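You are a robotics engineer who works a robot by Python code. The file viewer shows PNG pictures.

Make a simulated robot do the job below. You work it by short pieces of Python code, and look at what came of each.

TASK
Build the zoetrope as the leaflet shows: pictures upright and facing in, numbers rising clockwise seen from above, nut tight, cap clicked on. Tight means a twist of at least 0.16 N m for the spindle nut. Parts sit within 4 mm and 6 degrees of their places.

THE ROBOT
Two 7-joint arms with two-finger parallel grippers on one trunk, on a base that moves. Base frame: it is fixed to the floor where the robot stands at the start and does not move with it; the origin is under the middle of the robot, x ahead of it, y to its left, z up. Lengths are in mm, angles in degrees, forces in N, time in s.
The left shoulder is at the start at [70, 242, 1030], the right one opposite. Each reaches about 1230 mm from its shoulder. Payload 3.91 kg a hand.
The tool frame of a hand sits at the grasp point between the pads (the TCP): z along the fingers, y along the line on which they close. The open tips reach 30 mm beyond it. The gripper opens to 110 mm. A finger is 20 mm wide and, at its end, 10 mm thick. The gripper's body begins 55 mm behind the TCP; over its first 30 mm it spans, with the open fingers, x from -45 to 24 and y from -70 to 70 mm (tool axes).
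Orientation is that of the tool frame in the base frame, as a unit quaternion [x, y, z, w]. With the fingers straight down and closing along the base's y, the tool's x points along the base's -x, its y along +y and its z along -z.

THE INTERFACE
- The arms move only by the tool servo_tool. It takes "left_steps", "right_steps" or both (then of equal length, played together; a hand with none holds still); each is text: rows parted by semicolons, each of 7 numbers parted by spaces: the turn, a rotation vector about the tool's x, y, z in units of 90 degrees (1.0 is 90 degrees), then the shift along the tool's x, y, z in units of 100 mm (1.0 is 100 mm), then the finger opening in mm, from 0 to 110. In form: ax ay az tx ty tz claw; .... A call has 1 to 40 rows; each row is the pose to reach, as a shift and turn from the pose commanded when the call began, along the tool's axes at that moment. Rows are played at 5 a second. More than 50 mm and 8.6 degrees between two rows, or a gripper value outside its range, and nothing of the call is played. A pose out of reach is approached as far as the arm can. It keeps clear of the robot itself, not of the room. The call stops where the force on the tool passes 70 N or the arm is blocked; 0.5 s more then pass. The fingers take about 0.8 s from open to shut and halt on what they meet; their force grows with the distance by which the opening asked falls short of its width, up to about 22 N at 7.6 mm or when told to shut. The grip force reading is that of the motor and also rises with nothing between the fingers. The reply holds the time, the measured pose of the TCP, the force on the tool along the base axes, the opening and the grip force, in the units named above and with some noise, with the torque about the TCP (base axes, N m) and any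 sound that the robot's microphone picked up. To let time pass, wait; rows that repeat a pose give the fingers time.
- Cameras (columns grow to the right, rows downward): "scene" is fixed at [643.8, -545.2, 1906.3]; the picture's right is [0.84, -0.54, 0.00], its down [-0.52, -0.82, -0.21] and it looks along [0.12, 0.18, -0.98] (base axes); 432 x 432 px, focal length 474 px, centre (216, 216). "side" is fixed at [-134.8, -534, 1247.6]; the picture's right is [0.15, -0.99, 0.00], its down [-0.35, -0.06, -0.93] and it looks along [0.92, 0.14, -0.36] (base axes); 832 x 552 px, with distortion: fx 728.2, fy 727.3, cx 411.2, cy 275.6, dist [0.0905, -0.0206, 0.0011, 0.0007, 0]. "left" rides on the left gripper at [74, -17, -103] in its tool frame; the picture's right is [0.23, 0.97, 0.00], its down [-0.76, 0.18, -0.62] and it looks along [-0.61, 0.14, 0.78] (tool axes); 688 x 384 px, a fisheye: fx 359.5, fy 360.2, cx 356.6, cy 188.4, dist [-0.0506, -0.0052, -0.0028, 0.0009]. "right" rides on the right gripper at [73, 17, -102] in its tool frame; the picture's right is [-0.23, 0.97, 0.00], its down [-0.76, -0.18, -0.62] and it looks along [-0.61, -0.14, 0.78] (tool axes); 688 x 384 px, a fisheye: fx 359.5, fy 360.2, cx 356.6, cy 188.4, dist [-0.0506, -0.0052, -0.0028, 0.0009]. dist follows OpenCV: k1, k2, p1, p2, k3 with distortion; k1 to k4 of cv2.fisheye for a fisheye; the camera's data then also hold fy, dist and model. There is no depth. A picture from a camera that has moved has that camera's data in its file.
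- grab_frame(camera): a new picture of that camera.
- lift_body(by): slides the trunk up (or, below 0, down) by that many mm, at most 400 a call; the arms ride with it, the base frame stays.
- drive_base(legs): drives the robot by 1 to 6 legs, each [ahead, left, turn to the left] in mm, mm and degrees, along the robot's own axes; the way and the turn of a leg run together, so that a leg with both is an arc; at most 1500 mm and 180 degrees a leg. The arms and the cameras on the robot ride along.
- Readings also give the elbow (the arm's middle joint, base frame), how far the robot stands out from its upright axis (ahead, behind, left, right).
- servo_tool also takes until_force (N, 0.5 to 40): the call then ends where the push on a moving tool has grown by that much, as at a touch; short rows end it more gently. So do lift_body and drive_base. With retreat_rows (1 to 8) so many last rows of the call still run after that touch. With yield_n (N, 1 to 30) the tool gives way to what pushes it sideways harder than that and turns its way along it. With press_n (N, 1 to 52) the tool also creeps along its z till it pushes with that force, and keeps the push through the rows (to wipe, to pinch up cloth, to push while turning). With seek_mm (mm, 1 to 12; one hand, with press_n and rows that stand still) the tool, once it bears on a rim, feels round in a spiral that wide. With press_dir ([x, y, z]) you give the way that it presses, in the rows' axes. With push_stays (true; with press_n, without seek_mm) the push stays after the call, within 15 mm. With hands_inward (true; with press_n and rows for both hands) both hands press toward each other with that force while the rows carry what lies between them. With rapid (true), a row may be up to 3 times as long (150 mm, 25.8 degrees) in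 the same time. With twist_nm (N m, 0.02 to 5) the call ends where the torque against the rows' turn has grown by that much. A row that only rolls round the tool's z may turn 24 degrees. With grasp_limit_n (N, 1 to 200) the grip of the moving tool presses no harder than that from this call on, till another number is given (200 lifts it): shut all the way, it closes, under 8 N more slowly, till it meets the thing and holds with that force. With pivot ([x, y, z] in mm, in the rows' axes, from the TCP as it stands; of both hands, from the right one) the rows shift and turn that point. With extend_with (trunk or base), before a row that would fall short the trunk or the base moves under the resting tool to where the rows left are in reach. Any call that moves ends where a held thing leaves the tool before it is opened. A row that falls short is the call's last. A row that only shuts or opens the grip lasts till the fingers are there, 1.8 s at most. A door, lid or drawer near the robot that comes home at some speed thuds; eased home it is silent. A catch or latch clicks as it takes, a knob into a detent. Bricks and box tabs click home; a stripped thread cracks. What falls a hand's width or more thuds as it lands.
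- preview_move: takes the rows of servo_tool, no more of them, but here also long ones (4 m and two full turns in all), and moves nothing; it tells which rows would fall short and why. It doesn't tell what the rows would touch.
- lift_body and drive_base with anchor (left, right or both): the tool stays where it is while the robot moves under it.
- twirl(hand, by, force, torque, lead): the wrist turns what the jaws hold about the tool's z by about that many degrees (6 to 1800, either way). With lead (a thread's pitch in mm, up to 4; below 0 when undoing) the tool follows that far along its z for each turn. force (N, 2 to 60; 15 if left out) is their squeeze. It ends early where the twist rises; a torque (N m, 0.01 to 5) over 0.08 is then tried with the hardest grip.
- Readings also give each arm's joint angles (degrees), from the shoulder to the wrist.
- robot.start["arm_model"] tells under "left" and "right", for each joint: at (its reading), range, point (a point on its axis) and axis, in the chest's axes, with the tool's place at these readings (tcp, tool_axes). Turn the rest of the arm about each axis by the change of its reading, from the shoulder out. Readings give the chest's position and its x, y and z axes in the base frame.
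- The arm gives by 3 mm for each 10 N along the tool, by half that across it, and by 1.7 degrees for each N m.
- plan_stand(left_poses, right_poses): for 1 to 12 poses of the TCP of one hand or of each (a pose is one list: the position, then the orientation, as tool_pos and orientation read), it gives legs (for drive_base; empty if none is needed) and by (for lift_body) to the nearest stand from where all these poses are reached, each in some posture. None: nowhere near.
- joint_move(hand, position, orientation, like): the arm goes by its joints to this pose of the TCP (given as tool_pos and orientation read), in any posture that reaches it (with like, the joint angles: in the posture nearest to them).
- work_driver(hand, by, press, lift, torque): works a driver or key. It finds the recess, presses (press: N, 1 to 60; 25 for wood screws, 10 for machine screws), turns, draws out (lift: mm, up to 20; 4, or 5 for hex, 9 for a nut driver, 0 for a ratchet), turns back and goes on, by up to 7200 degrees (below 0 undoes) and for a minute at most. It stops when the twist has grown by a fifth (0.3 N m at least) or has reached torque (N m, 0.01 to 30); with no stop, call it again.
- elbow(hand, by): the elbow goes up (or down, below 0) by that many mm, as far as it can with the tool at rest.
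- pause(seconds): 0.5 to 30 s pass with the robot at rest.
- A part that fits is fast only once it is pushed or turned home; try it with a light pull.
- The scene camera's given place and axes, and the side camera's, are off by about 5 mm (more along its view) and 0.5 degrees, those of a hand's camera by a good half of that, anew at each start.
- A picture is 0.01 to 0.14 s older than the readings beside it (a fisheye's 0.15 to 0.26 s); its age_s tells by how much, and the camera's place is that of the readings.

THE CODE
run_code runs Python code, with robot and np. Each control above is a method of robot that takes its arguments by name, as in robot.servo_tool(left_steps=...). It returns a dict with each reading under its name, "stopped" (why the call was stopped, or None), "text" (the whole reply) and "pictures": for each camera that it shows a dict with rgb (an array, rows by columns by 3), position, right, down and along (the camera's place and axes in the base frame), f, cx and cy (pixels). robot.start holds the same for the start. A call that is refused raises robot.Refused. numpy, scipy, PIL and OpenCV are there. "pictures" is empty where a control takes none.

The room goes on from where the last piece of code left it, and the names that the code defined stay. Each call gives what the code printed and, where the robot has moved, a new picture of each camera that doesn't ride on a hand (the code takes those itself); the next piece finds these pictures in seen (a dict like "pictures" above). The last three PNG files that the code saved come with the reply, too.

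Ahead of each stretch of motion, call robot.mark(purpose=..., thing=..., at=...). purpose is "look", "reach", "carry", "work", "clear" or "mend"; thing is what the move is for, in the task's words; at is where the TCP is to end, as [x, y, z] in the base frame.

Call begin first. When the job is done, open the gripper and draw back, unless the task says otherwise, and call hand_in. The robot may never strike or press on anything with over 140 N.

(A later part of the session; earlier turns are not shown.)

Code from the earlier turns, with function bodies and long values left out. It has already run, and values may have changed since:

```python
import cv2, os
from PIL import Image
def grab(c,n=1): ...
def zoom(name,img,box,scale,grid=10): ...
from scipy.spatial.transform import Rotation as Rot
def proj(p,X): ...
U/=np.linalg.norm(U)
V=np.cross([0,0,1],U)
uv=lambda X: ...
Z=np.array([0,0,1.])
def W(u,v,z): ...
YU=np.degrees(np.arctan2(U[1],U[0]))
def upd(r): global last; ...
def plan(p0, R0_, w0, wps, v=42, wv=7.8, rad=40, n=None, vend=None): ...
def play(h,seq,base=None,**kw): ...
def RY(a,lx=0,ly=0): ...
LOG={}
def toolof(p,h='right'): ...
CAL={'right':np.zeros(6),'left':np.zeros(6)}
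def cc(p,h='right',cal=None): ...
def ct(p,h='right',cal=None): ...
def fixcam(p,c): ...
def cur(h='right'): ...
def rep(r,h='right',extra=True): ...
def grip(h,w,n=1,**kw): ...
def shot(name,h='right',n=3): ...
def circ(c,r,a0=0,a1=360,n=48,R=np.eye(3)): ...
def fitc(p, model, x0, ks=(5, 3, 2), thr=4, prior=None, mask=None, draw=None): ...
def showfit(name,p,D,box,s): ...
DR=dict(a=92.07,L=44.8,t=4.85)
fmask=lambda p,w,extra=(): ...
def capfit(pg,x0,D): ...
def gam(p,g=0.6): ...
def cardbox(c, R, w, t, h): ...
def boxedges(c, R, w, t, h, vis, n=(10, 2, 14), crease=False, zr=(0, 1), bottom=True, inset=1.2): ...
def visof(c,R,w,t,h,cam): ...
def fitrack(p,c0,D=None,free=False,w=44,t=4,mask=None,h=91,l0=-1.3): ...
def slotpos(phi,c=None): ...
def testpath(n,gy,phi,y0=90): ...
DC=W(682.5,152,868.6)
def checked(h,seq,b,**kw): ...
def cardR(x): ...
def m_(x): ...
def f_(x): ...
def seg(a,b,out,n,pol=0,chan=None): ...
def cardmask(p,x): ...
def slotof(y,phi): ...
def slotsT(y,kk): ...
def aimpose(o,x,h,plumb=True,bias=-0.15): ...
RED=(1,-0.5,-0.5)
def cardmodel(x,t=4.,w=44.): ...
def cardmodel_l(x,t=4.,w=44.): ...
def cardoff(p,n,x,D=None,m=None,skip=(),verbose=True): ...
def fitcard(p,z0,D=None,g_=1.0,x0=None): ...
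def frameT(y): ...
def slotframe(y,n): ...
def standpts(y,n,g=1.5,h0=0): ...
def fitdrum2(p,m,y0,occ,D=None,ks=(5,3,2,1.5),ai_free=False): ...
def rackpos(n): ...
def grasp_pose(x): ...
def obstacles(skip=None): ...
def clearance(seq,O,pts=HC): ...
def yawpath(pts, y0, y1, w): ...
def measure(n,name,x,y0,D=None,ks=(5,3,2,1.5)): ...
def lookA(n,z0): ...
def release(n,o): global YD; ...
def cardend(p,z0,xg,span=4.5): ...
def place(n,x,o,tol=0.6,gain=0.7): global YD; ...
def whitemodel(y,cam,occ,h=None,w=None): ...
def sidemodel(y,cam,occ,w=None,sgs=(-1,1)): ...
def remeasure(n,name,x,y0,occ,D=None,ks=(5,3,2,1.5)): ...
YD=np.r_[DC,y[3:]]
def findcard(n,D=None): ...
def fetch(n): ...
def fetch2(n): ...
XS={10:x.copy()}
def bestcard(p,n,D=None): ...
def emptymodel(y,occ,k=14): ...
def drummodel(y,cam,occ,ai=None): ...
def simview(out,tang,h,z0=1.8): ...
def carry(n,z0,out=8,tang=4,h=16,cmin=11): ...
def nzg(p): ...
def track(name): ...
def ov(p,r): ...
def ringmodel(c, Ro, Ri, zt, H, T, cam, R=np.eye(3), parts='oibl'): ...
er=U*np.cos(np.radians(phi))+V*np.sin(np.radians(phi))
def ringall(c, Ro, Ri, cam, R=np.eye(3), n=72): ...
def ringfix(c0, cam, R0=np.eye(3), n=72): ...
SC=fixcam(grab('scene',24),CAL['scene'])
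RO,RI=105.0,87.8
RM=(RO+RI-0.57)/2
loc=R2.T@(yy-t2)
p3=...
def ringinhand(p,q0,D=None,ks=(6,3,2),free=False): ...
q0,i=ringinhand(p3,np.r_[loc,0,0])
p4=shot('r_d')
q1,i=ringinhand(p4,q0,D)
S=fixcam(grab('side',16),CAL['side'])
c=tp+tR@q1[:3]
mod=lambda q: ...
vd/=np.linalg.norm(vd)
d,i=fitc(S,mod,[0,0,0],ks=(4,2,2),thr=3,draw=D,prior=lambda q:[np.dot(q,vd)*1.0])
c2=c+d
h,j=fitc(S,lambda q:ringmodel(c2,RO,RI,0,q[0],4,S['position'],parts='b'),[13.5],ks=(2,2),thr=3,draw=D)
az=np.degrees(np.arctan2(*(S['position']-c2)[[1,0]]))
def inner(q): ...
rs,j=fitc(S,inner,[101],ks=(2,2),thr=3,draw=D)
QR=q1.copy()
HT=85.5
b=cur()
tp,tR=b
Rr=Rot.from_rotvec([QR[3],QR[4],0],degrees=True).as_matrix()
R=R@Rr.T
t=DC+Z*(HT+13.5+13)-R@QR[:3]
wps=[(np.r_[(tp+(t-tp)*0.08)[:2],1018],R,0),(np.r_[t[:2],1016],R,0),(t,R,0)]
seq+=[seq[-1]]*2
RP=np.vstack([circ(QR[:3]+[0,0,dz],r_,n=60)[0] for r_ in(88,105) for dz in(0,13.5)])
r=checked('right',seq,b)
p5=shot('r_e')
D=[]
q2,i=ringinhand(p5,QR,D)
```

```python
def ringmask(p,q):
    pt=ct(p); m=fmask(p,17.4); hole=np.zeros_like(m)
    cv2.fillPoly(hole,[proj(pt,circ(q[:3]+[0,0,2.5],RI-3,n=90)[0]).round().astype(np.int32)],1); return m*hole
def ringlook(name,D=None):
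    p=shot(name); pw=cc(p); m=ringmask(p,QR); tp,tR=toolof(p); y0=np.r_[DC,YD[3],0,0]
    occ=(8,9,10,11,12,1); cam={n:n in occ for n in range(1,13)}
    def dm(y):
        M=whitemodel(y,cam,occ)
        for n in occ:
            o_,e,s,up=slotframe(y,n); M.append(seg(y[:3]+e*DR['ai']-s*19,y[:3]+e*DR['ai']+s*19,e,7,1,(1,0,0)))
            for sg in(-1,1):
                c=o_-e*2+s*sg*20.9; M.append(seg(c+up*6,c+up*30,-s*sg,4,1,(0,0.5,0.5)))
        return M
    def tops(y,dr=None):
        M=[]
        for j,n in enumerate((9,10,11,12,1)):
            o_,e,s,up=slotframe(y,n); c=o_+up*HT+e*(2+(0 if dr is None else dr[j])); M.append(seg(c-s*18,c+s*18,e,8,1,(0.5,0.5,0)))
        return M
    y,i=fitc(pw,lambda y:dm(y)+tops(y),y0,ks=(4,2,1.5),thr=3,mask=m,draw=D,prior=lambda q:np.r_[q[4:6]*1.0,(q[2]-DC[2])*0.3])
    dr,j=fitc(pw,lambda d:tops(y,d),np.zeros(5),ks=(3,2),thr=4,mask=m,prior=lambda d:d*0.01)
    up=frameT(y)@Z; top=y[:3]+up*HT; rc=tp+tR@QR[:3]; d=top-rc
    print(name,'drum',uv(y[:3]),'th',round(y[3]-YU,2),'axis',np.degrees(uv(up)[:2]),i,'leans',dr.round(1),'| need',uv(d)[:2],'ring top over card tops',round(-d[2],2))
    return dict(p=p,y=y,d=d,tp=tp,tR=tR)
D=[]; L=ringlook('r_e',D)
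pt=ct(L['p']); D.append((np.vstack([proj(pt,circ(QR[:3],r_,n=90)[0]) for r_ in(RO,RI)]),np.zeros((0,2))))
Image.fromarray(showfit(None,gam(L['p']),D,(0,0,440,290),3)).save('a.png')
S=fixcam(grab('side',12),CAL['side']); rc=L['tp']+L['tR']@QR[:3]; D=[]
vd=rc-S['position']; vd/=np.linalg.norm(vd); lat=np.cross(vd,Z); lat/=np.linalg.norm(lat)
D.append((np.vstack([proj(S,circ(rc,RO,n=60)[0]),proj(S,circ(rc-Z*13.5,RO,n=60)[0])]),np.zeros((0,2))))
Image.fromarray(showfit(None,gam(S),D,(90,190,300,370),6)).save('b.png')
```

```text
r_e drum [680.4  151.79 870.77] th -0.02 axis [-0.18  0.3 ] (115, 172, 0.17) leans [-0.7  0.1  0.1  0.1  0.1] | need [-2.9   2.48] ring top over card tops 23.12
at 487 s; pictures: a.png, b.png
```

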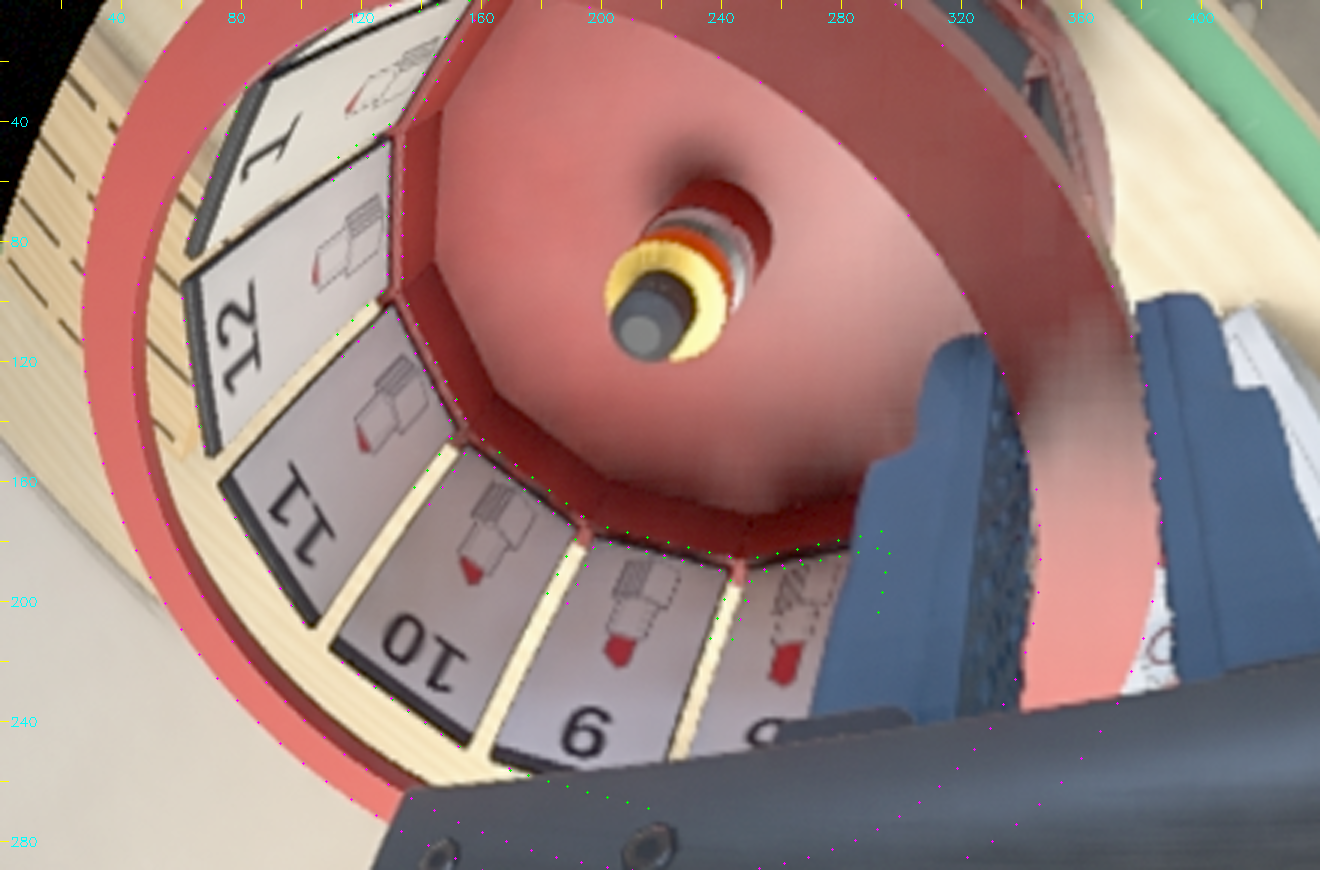

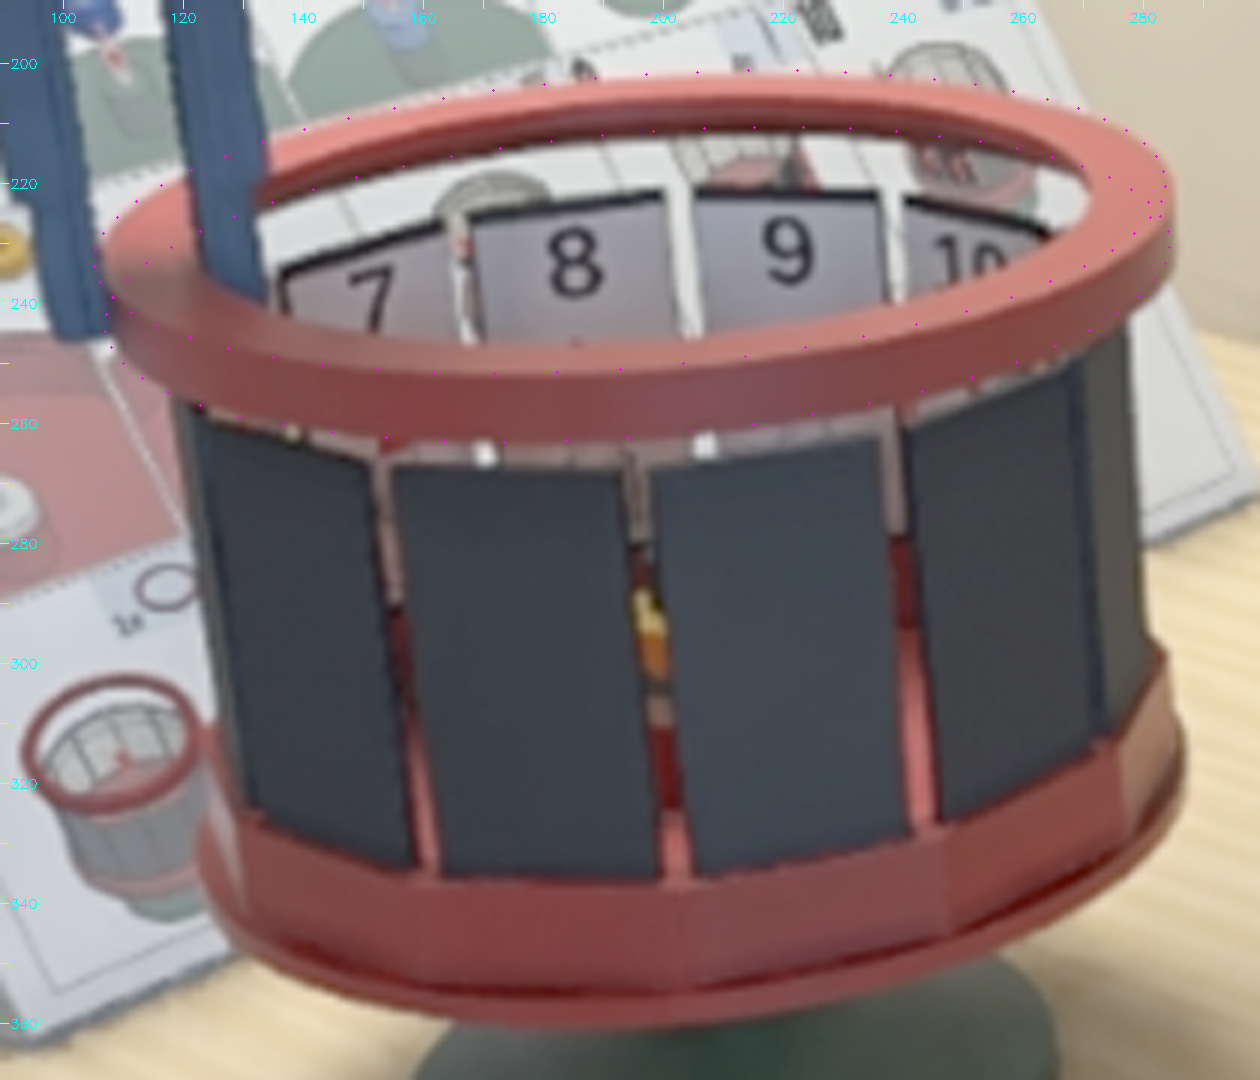

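```python
YEL=(0.3,0.7,-1.0)
# calibrate nut circle and flange against well-fitted card pictures
cal=[]
for nm,occ in(('k3c',(1,2)),('k4c',(1,2,3)),('k6c',(1,2,3,4,5)),('k7c',(1,2,3,4,5,6))):
    p=LOG[nm]; pw=cc(p); m=cardmask(p,XS[11]); y,i=fitdrum2(p,m,np.r_[DC,YU-0.6,0,0] if nm<'k5' else np.r_[DC,YU-0.5,Rot.from_rotvec(np.cross(Z,Z-U*0.024-V*0.008)).as_rotvec(degrees=True)[:2]],occ)
    az=np.degrees(np.arctan2(*(pw['position']-y[:3])[[1,0]])); D=[]
    q,j=fitc(pw,lambda q:[(*circ(y[:3]+[q[2],q[3],q[0]],q[1],az-115,az+115,30),-1,(0,1,0))],[20,15,0,0],ks=(5,3,2),thr=6,draw=D,prior=lambda q:q[2:]*2)
    print(nm,'nut top dz,r',q,j); cal.append(q[:2])
Image.fromarray(showfit(None,gam(p),D,(465,0,555,90),8)).save('a.png')
nz_,nr_=np.mean(cal,0)
p=LOG['r_e']; pw=cc(p); D=[]; az=np.degrees(np.arctan2(*(pw['position']-DC)[[1,0]]))
q,j=fitc(pw,lambda q:[(*circ(np.r_[q[:2],DC[2]+nz_],q[2],az-115,az+115,30),-1,(0,1,0))],[*DC[:2],nr_],ks=(6,3,2),thr=6,draw=D)
print('nut now, at nominal height',uv(np.r_[q[:2],0]),q[2],j,'ring',uv(L['tp']+L['tR']@QR[:3]))
Image.fromarray(showfit(None,gam(p),D,(185,50,275,140),8)).save('b.png')
# side camera: ring against card tops
def sidetops(S,D=None):
    def mod(q):
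        y=np.r_[DC+lat*q[0]+Z*q[1],YU+q[2],0,0]; M=[]
        for n in(7,8,9,10):
            o_,e,s,up=slotframe(y,n); c=o_+up*HT+e*2; M.append(seg(c-s*18,c+s*18,up,6,1,None))
        for n in(8,9,10):
            o_,e,s,up=slotframe(y,n)
            for sg in(-1,1): c=o_+s*sg*22; M.append(seg(c+up*(HT-20),c+up*(HT-4),s*sg,4,1,None))
        for n in(1,2,3,4):
            o_,e,s,up=slotframe(y,n)
            if n in(2,3):
                for sg in(-1,1): c=o_+s*sg*22; M.append(seg(c+up*(HT-20),c+up*(HT-6),s*sg,4,1,None))
        o_,e,s,up=slotframe(y,12); c=o_+e*2-s*22; M.append(seg(c+up*(HT-40),c+up*(HT-25),e,6,1,None))
        o_,e,s,up=slotframe(y,5); c=o_+e*2+s*22; M.append(seg(c+up*(HT-30),c+up*(HT-4),e,6,1,None))
        return M
    return fitc(S,mod,[1,0,0],ks=(3,2,2),thr=3,draw=D)
D=[]; qt,j=sidetops(LOG['side_pre'],D); print('card tops: lateral, z, turn',qt,j)
Image.fromarray(showfit(None,gam(LOG['side_pre']),D,(105,210,300,300),6)).save('c.png')
def sidering(S,h,D=None):
    def mod(q):
        c=DC+lat*q[0]+Z*(HT+q[1]); az=np.degrees(np.arctan2(*(S['position']-c)[[1,0]]))
        M=[(*circ(c,q[2],az+92,az+215,24),-1,RED),(*circ(c,q[2],az+262,az+268,3),-1,RED)]
        X,t,e_=circ(c-Z*13.5,q[2],az-75,az+80,20); M.append((X,t,np.tile(-Z,(20,1)),-1,RED))
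        for dz in(3,6,9): M+= [(*circ(c-Z*dz,q[2],az+84,az+86,2)[:1],np.tile(Z,(2,1)),np.tile(lat,(2,1)),-1,RED),(*circ(c-Z*dz,q[2],az-86,az-84,2)[:1],np.tile(Z,(2,1)),np.tile(-lat,(2,1)),-1,RED)]
        return M
    return fitc(S,mod,[1,h,RO],ks=(3,2,2),thr=3,draw=D)
print('lat',uv(lat),'ring: lateral, z, radius',sidering(S,25))
```

```text
k3c nut top dz,r [19.58 14.96 -0.11 -0.21] (30, 30, 0.07)
k4c nut top dz,r [20.28 14.89 -0.1  -0.04] (30, 30, 0.07)
k6c nut top dz,r [18.69 14.92  0.23 -0.1 ] (30, 30, 0.06)
k7c nut top dz,r [18.79 14.99  0.06 -0.25] (30, 30, 0.11)
nut now, at nominal height [683.41 150.65   0.  ] 15.0212055360269 (30, 30, 0.08) ring [683.03 149.76 979.39]
card tops: lateral, z, turn [1.04 0.39 0.19] (75, 76, 0.33)
lat [ 0.76 -0.65  0.  ] ring: lateral, z, radius (array([  3.1 ,  23.86, 105.06]), (56, 59, 0.29))
at 487 s; pictures: a.png, b.png, c.png
```

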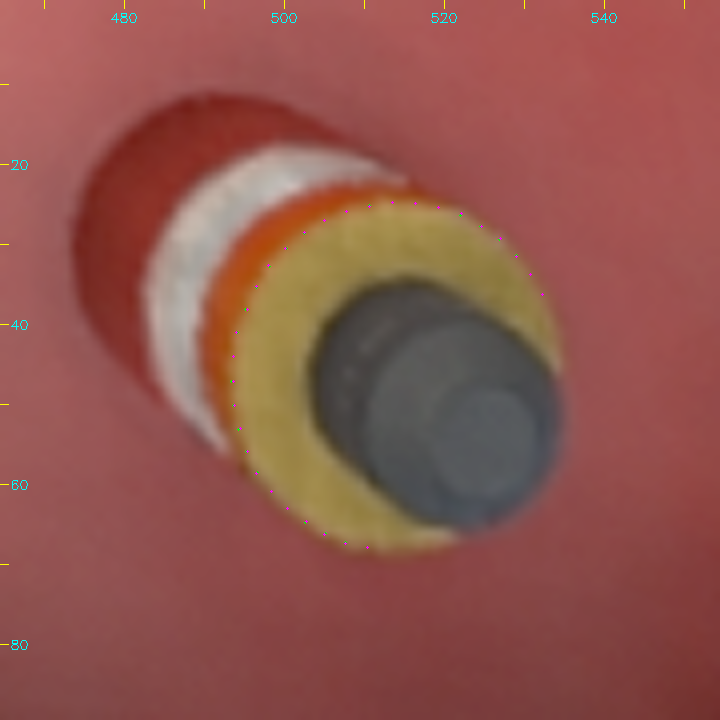

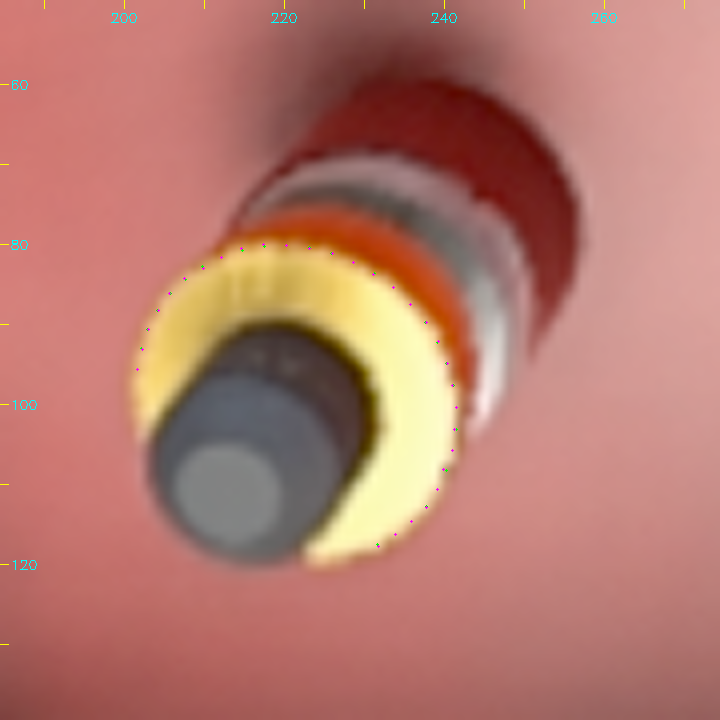

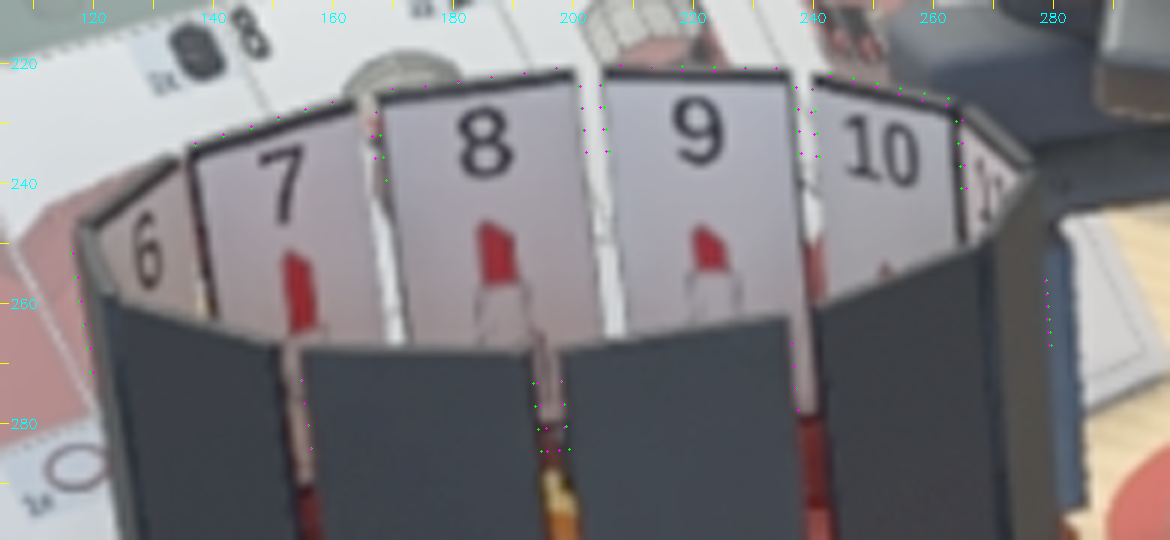

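```python
tp,tR=L['tp'],L['tR']; a=tp+U*-1.0+V*1.5
seq=[(a-Z*d,tR,0) for d in(2.5,5.5,8,9.5,11,12.5,14,16,18,19.5,21,22,22)]
r=play('right',seq,base=(tp,tR),until_force=4); rep(r)
print('went down',tp[2]-cur()[0][2])
S=fixcam(grab('side',12),CAL['side']); D=[]; print('ring: lateral, z, radius',sidering(S,5,D))
Image.fromarray(showfit(None,gam(S),D,(90,190,300,370),6)).save('b.png')
L2=ringlook('r_f'); print(ringinhand(L2['p'],QR))
Image.fromarray(zoom(None,gam(L2['p'])['rgb'],(0,0,440,290),3)).save('a.png')
```

```text
t=489.9 right uvz=[598.26 200.23 980.3 ] yaw=60.09 zax=[-0.06  0.06] w=17.2 g=21.6 F=[-0.6  0.5 -0.8] T=[0.05, 0.03, 0.0] stop=stopped in row 12 (right hand): the force on the tool changed by as much as was asked; the commanded pose now lies on the row's line, as far along as the tool got
   q [ 59.  34. -80. 126.  64. -98.  52.] elbow [ 750. -276. 1118.] chest z 1357.0
    ["stopped in row 12 (right hand): the force on the tool changed by as much as was asked; the commanded pose now lies on the row's line, as far along as the tool got"]
went down 18.94257537344606
ring: lateral, z, radius (array([  0.96,   6.2 , 105.18]), (57, 59, 0.3))
r_f drum [682.12 150.56 867.79] th 0.32 axis [-0.28 -0.32] (86, 172, 0.13) leans [0. 0. 0. 0. 0.] | need [ 0.43 -1.73] ring top over card tops 7.28
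(array([  0.36, -94.51,  18.5 ,   0.2 ,   0.35]), (47, 118, 0.08))
at 490 s; pictures: scene, side, b.png, a.png
```

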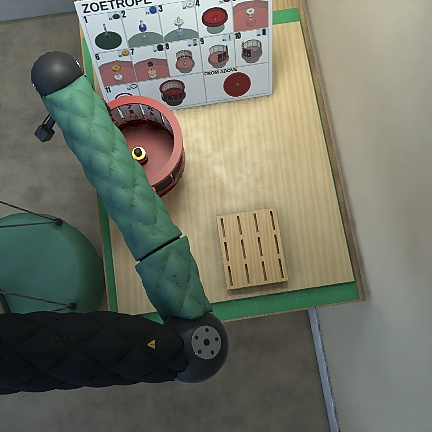

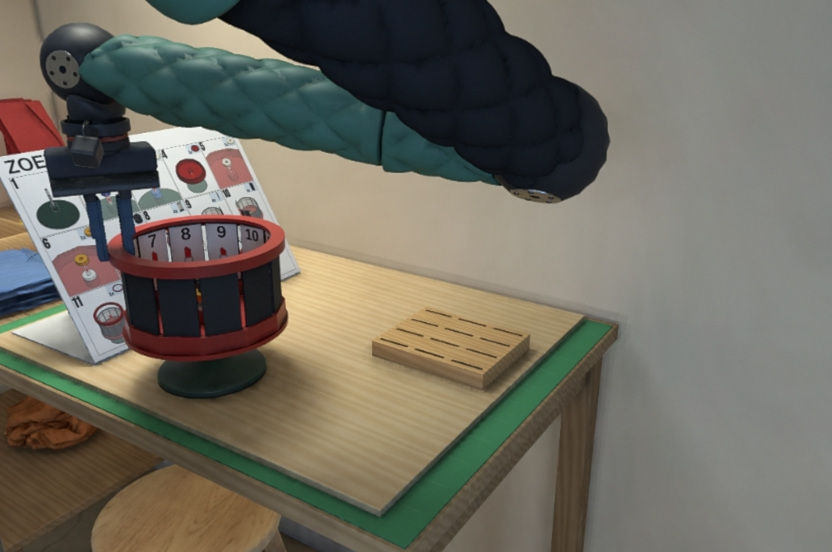

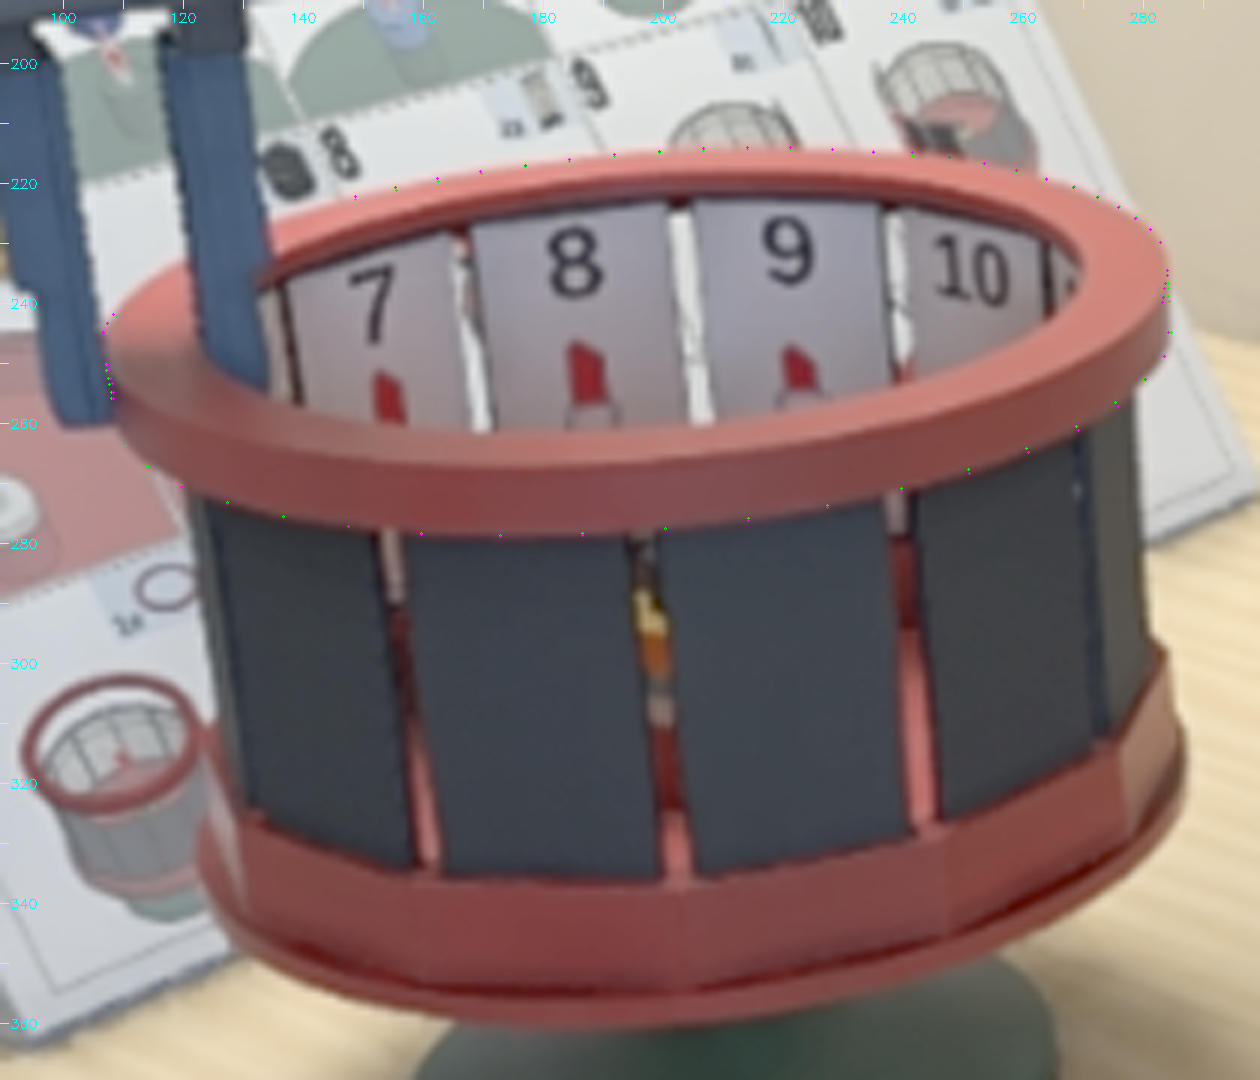

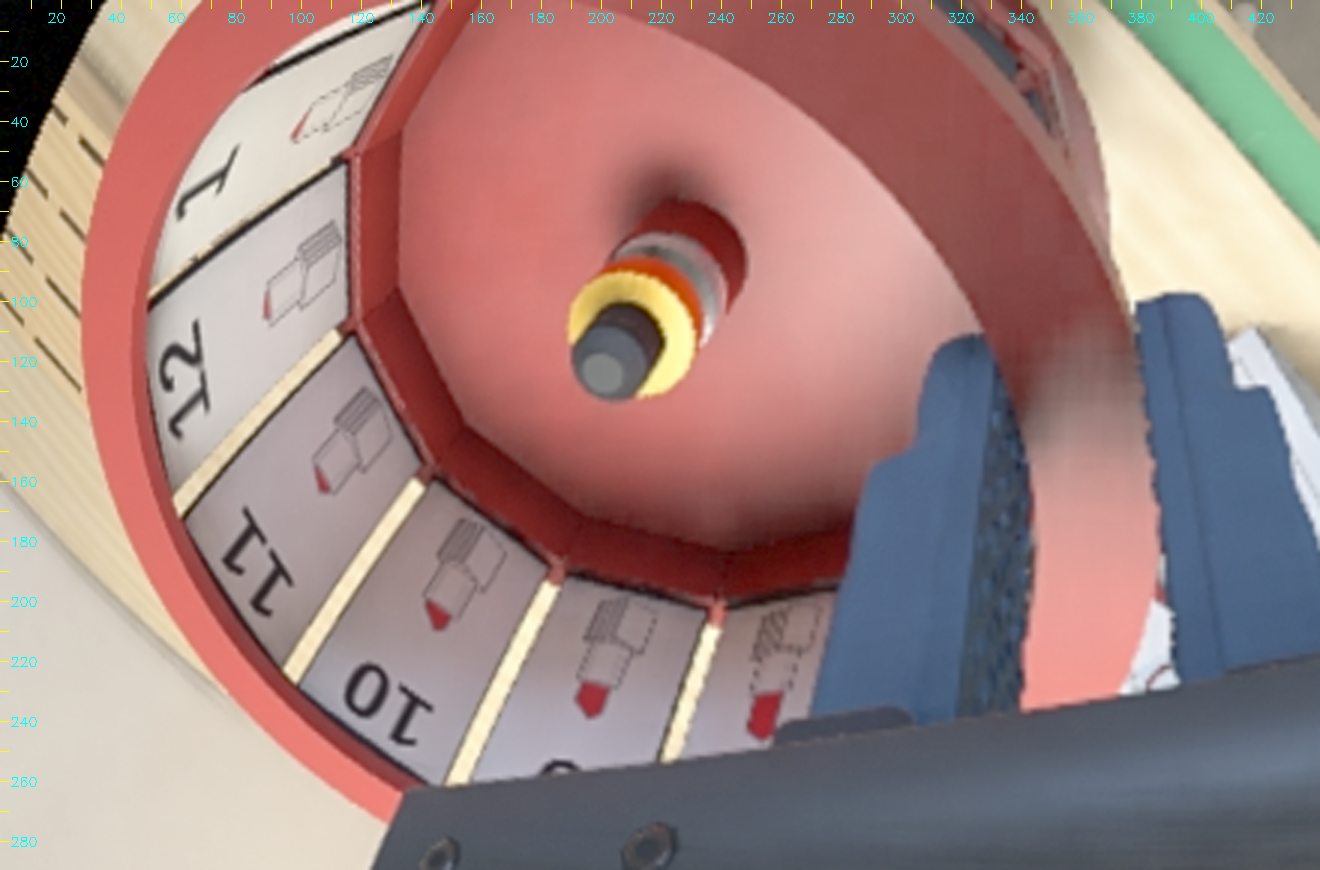

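```python
tp,tR=cur()
robot.mark(purpose='work',thing='ring, pressed home on the cards',at=list(tp-Z*2.5))
r=robot.servo_tool(right_steps='; '.join(['0 0 0 0 0 0 0']*6),press_n=7)
upd(r) if False else None
rep(r); print([l for l in r['text'].split('\n') if not l.startswith(('left_','right_j','right_e','chest'))])
S=fixcam(grab('side',10),CAL['side']); D=[]; print('ring: lateral, z, radius',sidering(S,4,D))
Image.fromarray(showfit(None,gam(S),D,(90,190,300,400),5)).save('b.png')
p=shot('r_g'); Image.fromarray(zoom(None,gam(p)['rgb'],(0,0,440,290),3)).save('a.png')
```

```text
t=491.4 right uvz=[599.01 202.21 977.62] yaw=60.01 zax=[0.23 0.01] w=17.2 g=22.1 F=[-0.5 -0.2  5.1] T=[-0.15, -0.07, -0.01] stop=None
   q [ 59.  34. -80. 126.  63. -98.  52.] elbow [ 752. -274. 1117.] chest z 1356.1
['time_s: 491.4', 'right_tool_pos: [631.1, -58.5, 976.6]', 'right_orientation: [-0.311, 0.95, -0.003, 0.002]', 'right_wrist_force: [-0.6, 0.0, 5.1]', 'right_mean force: [-0.45, 0.43, 4.27]', 'right_torque: [-0.15, -0.07, -0.01]', 'right_width: 17.2', 'right_grip_force: 22.1', "right joints allow a turn about the tool's z of: [130.0, -230.0]", 'trunk travel left (down, up): [-802.0, 138.0]', 'robot x, y, heading: [98.5, -41.6, -0.1]', 'stands out: [617.0, 270.0, 790.0, 591.0]']
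ring: lateral, z, radius (array([  0.62,   6.37, 105.15]), (57, 59, 0.49))
at 491 s; pictures: scene, side, b.png, a.png
```

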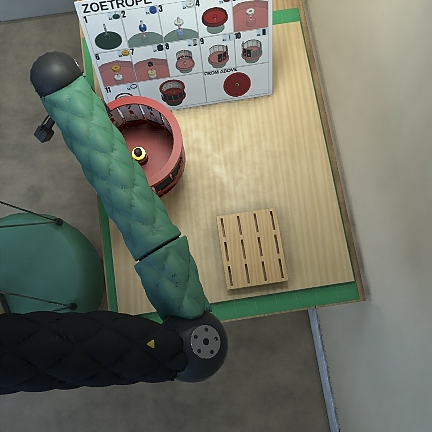

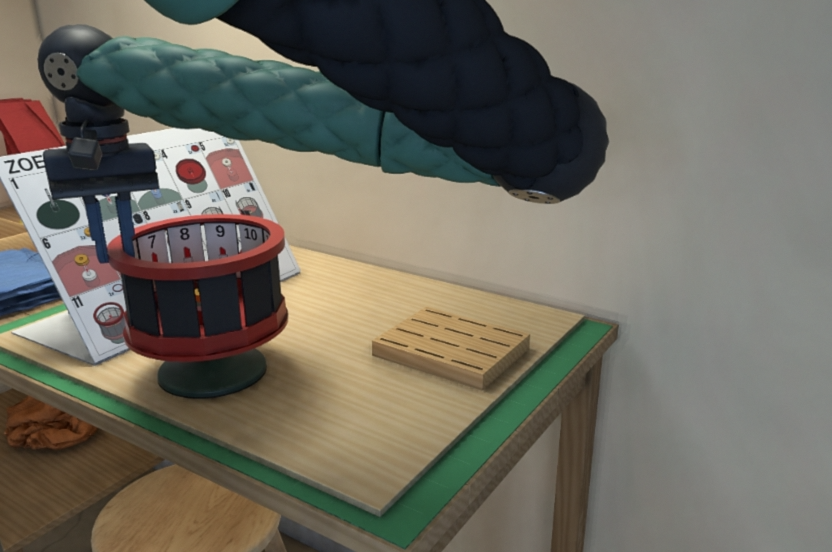

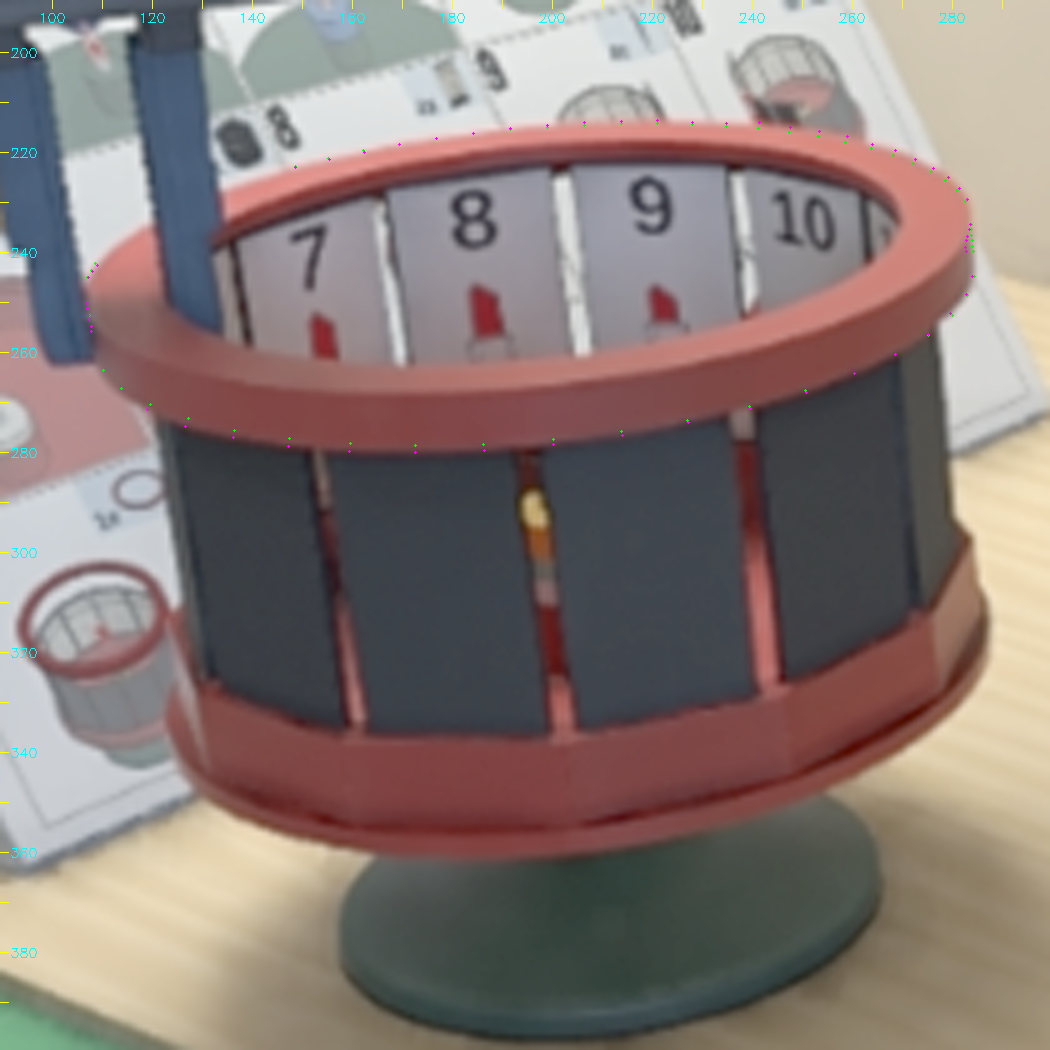

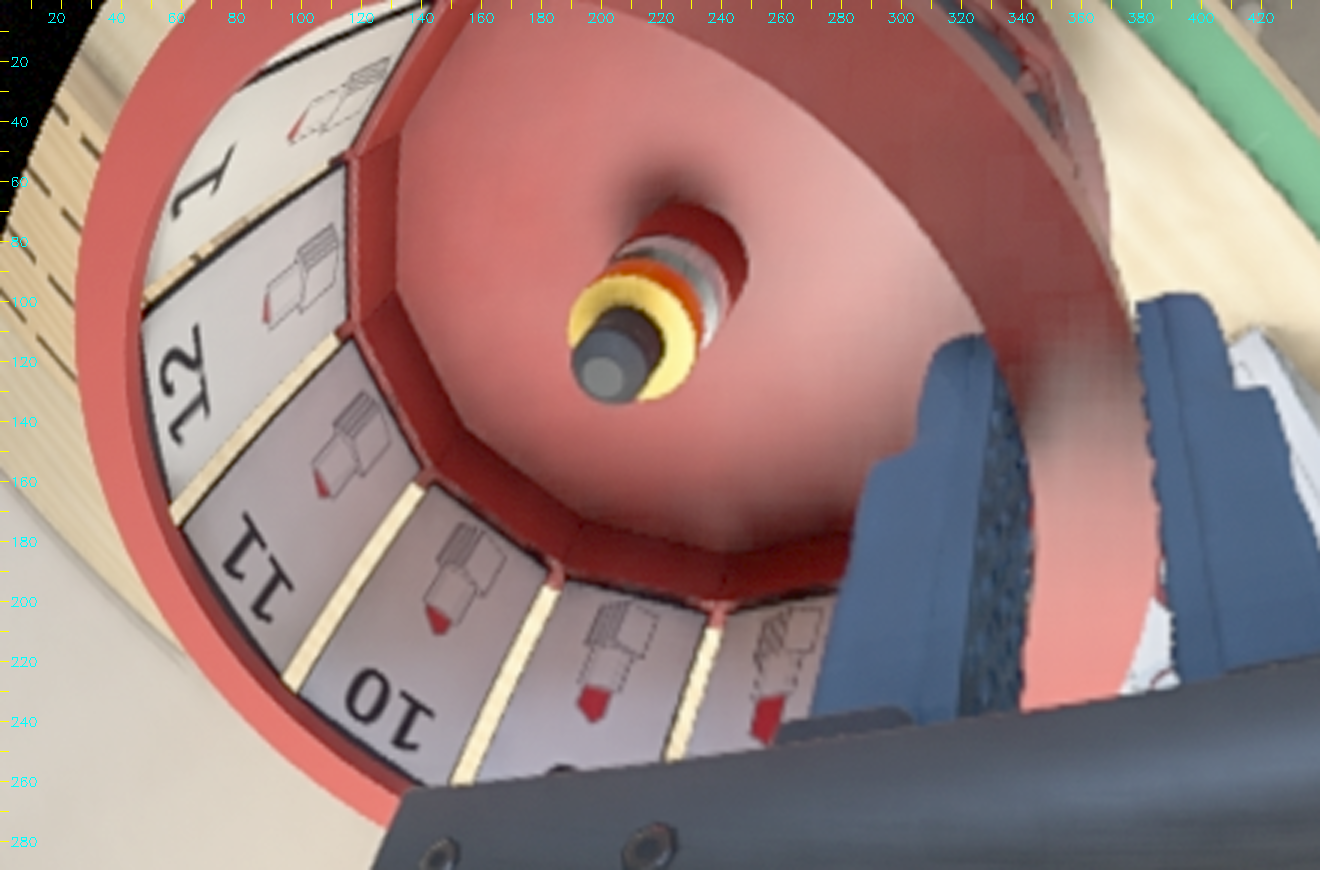

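```python
pt=ct(LOG['r_d']); D=[]
cam=pt['position']; az=np.degrees(np.arctan2(*(cam-QR[:3])[[1,0]]))
def low(q):
    X,t,e_=circ(QR[:3]+[0,0,q[0]],RI,az+150,az+230,30); return [(X,t,np.tile([0,0,1.],(30,1)),1,(0,1,0))]
print('plate thickness',fitc(pt,low,[4.5],ks=(3,2),thr=5,mask=fmask(LOG['r_d'],17.4),draw=D))
Image.fromarray(showfit(None,gam(LOG['r_d']),D,(20,40,170,280),4)).save('a.png')
print(ringinhand(LOG['r_g'],QR))
```

```text
plate thickness (array([6.03]), (22, 30, 0.34))
(array([  0.85, -94.11,  17.43,   0.83,   0.56]), (47, 118, 0.06))
at 491 s; pictures: a.png
```

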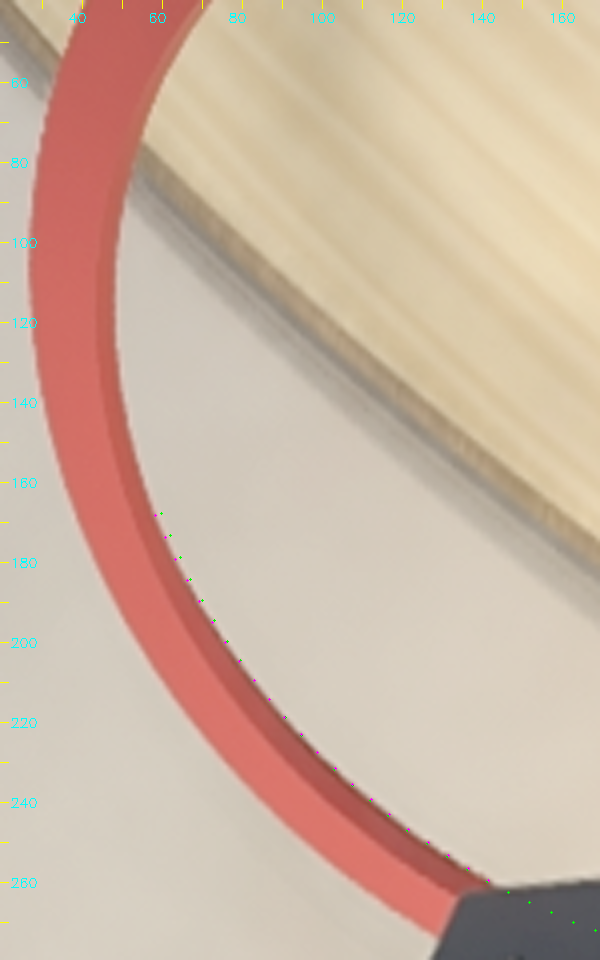

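```python
tp,tR=cur(); end=W(540,-20,1110)
robot.mark(purpose='clear',thing='ring',at=list(end))
r=grip('right',36)
b=cur(); tp,tR=b
wps=[(tp+Z*75,tR,36),(end,RY(60),60)]
seq=[(tp+Z*d,tR,36) for d in(4,12,26)]+plan(tp+Z*26,tR,36,wps,rad=30); seq+=[seq[-1]]
r=checked('right',seq,b); rep(r)
S=fixcam(grab('side',12),CAL['side']); SC=fixcam(grab('scene',20),CAL['scene']); D=[]
print('ring: lateral, z, radius',sidering(S,5,D))
Image.fromarray(showfit(None,gam(S),D,(90,190,300,400),5)).save('a.png')
zoom('b.png',gam(SC)['rgb'],(75,88,195,212),8)
Image.fromarray(gam(grab('right',3))['rgb']).save('c.png')
```

```text
t=492.6 right uvz=[598.71 201.3  977.52] yaw=59.99 zax=[ 0.15 -0.02] w=36.0 g=0.0 F=[0.5 0.  0.2] T=[0.0, -0.01, 0.0] stop=None
Traceback (most recent call last):
  File "code137", line 7, in <module>
    r=checked('right',seq,b); rep(r)
  File "code72", line 5, in checked
    if 'every row is in reach' not in t: raise RuntimeError(t)
                                         ^^^^^^^^^^^^^^^^^^^^^
RuntimeError: right hand would fall short: row 9, 10, 11, 12, 13 (row 9: joint 4 at its end (1 is at the shoulder); short by 8.0 mm and 0.0 degrees; the last pose is in reach with the trunk moved by -300.0 mm; with extend_with the robot looks for a place from which the rows are in reach)
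at 493 s; pictures: scene, side
```

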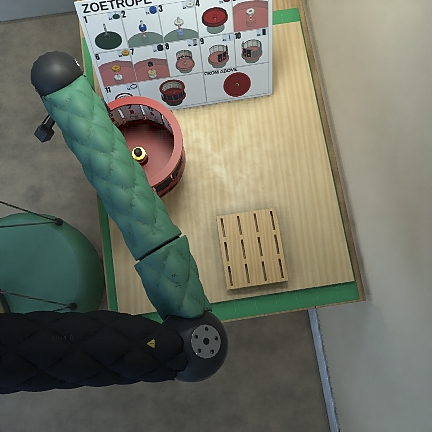

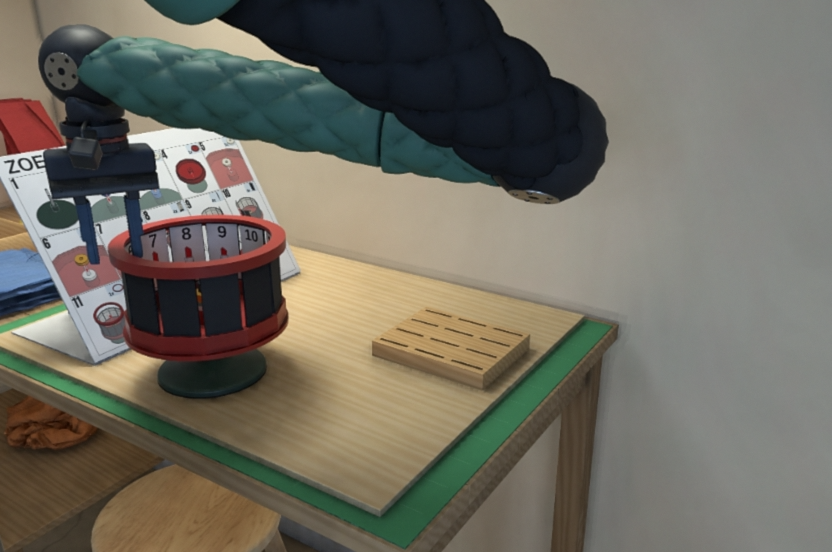

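```python
b=cur(); tp,tR=b; end=W(760,-110,1085)
robot.mark(purpose='clear',thing='ring',at=list(end))
wps=[(tp+Z*85,tR,36),(end,RY(60),60)]
seq=[(tp+Z*d,tR,36) for d in(4,12,26)]+plan(tp+Z*26,tR,36,wps,rad=25); seq+=[seq[-1]]
r=checked('right',seq,b); rep(r)
S=fixcam(grab('side',12),CAL['side']); SC=fixcam(grab('scene',20),CAL['scene']); D=[]
print('ring: lateral, z, radius',sidering(S,5,D))
Image.fromarray(showfit(None,gam(S),D,(90,190,300,400),5)).save('a.png')
zoom('b.png',gam(SC)['rgb'],(75,88,195,212),8)
Image.fromarray(gam(grab('right',3))['rgb']).save('c.png')
```

```text
t=496.7 right uvz=[ 761.41 -110.76 1083.18] yaw=60.18 zax=[-0.17  0.13] w=59.9 g=0.1 F=[ 0.2  0.5 -0.7] T=[0.01, -0.03, -0.01] stop=None
   q [ 61.  75. -69. 132.  80. -90.  19.] elbow [ 622. -600. 1283.] chest z 1356.8
ring: lateral, z, radius (array([  1.68,   5.85, 105.49]), (55, 59, 0.26))
at 497 s; pictures: scene, side, a.png, b.png, c.png
```

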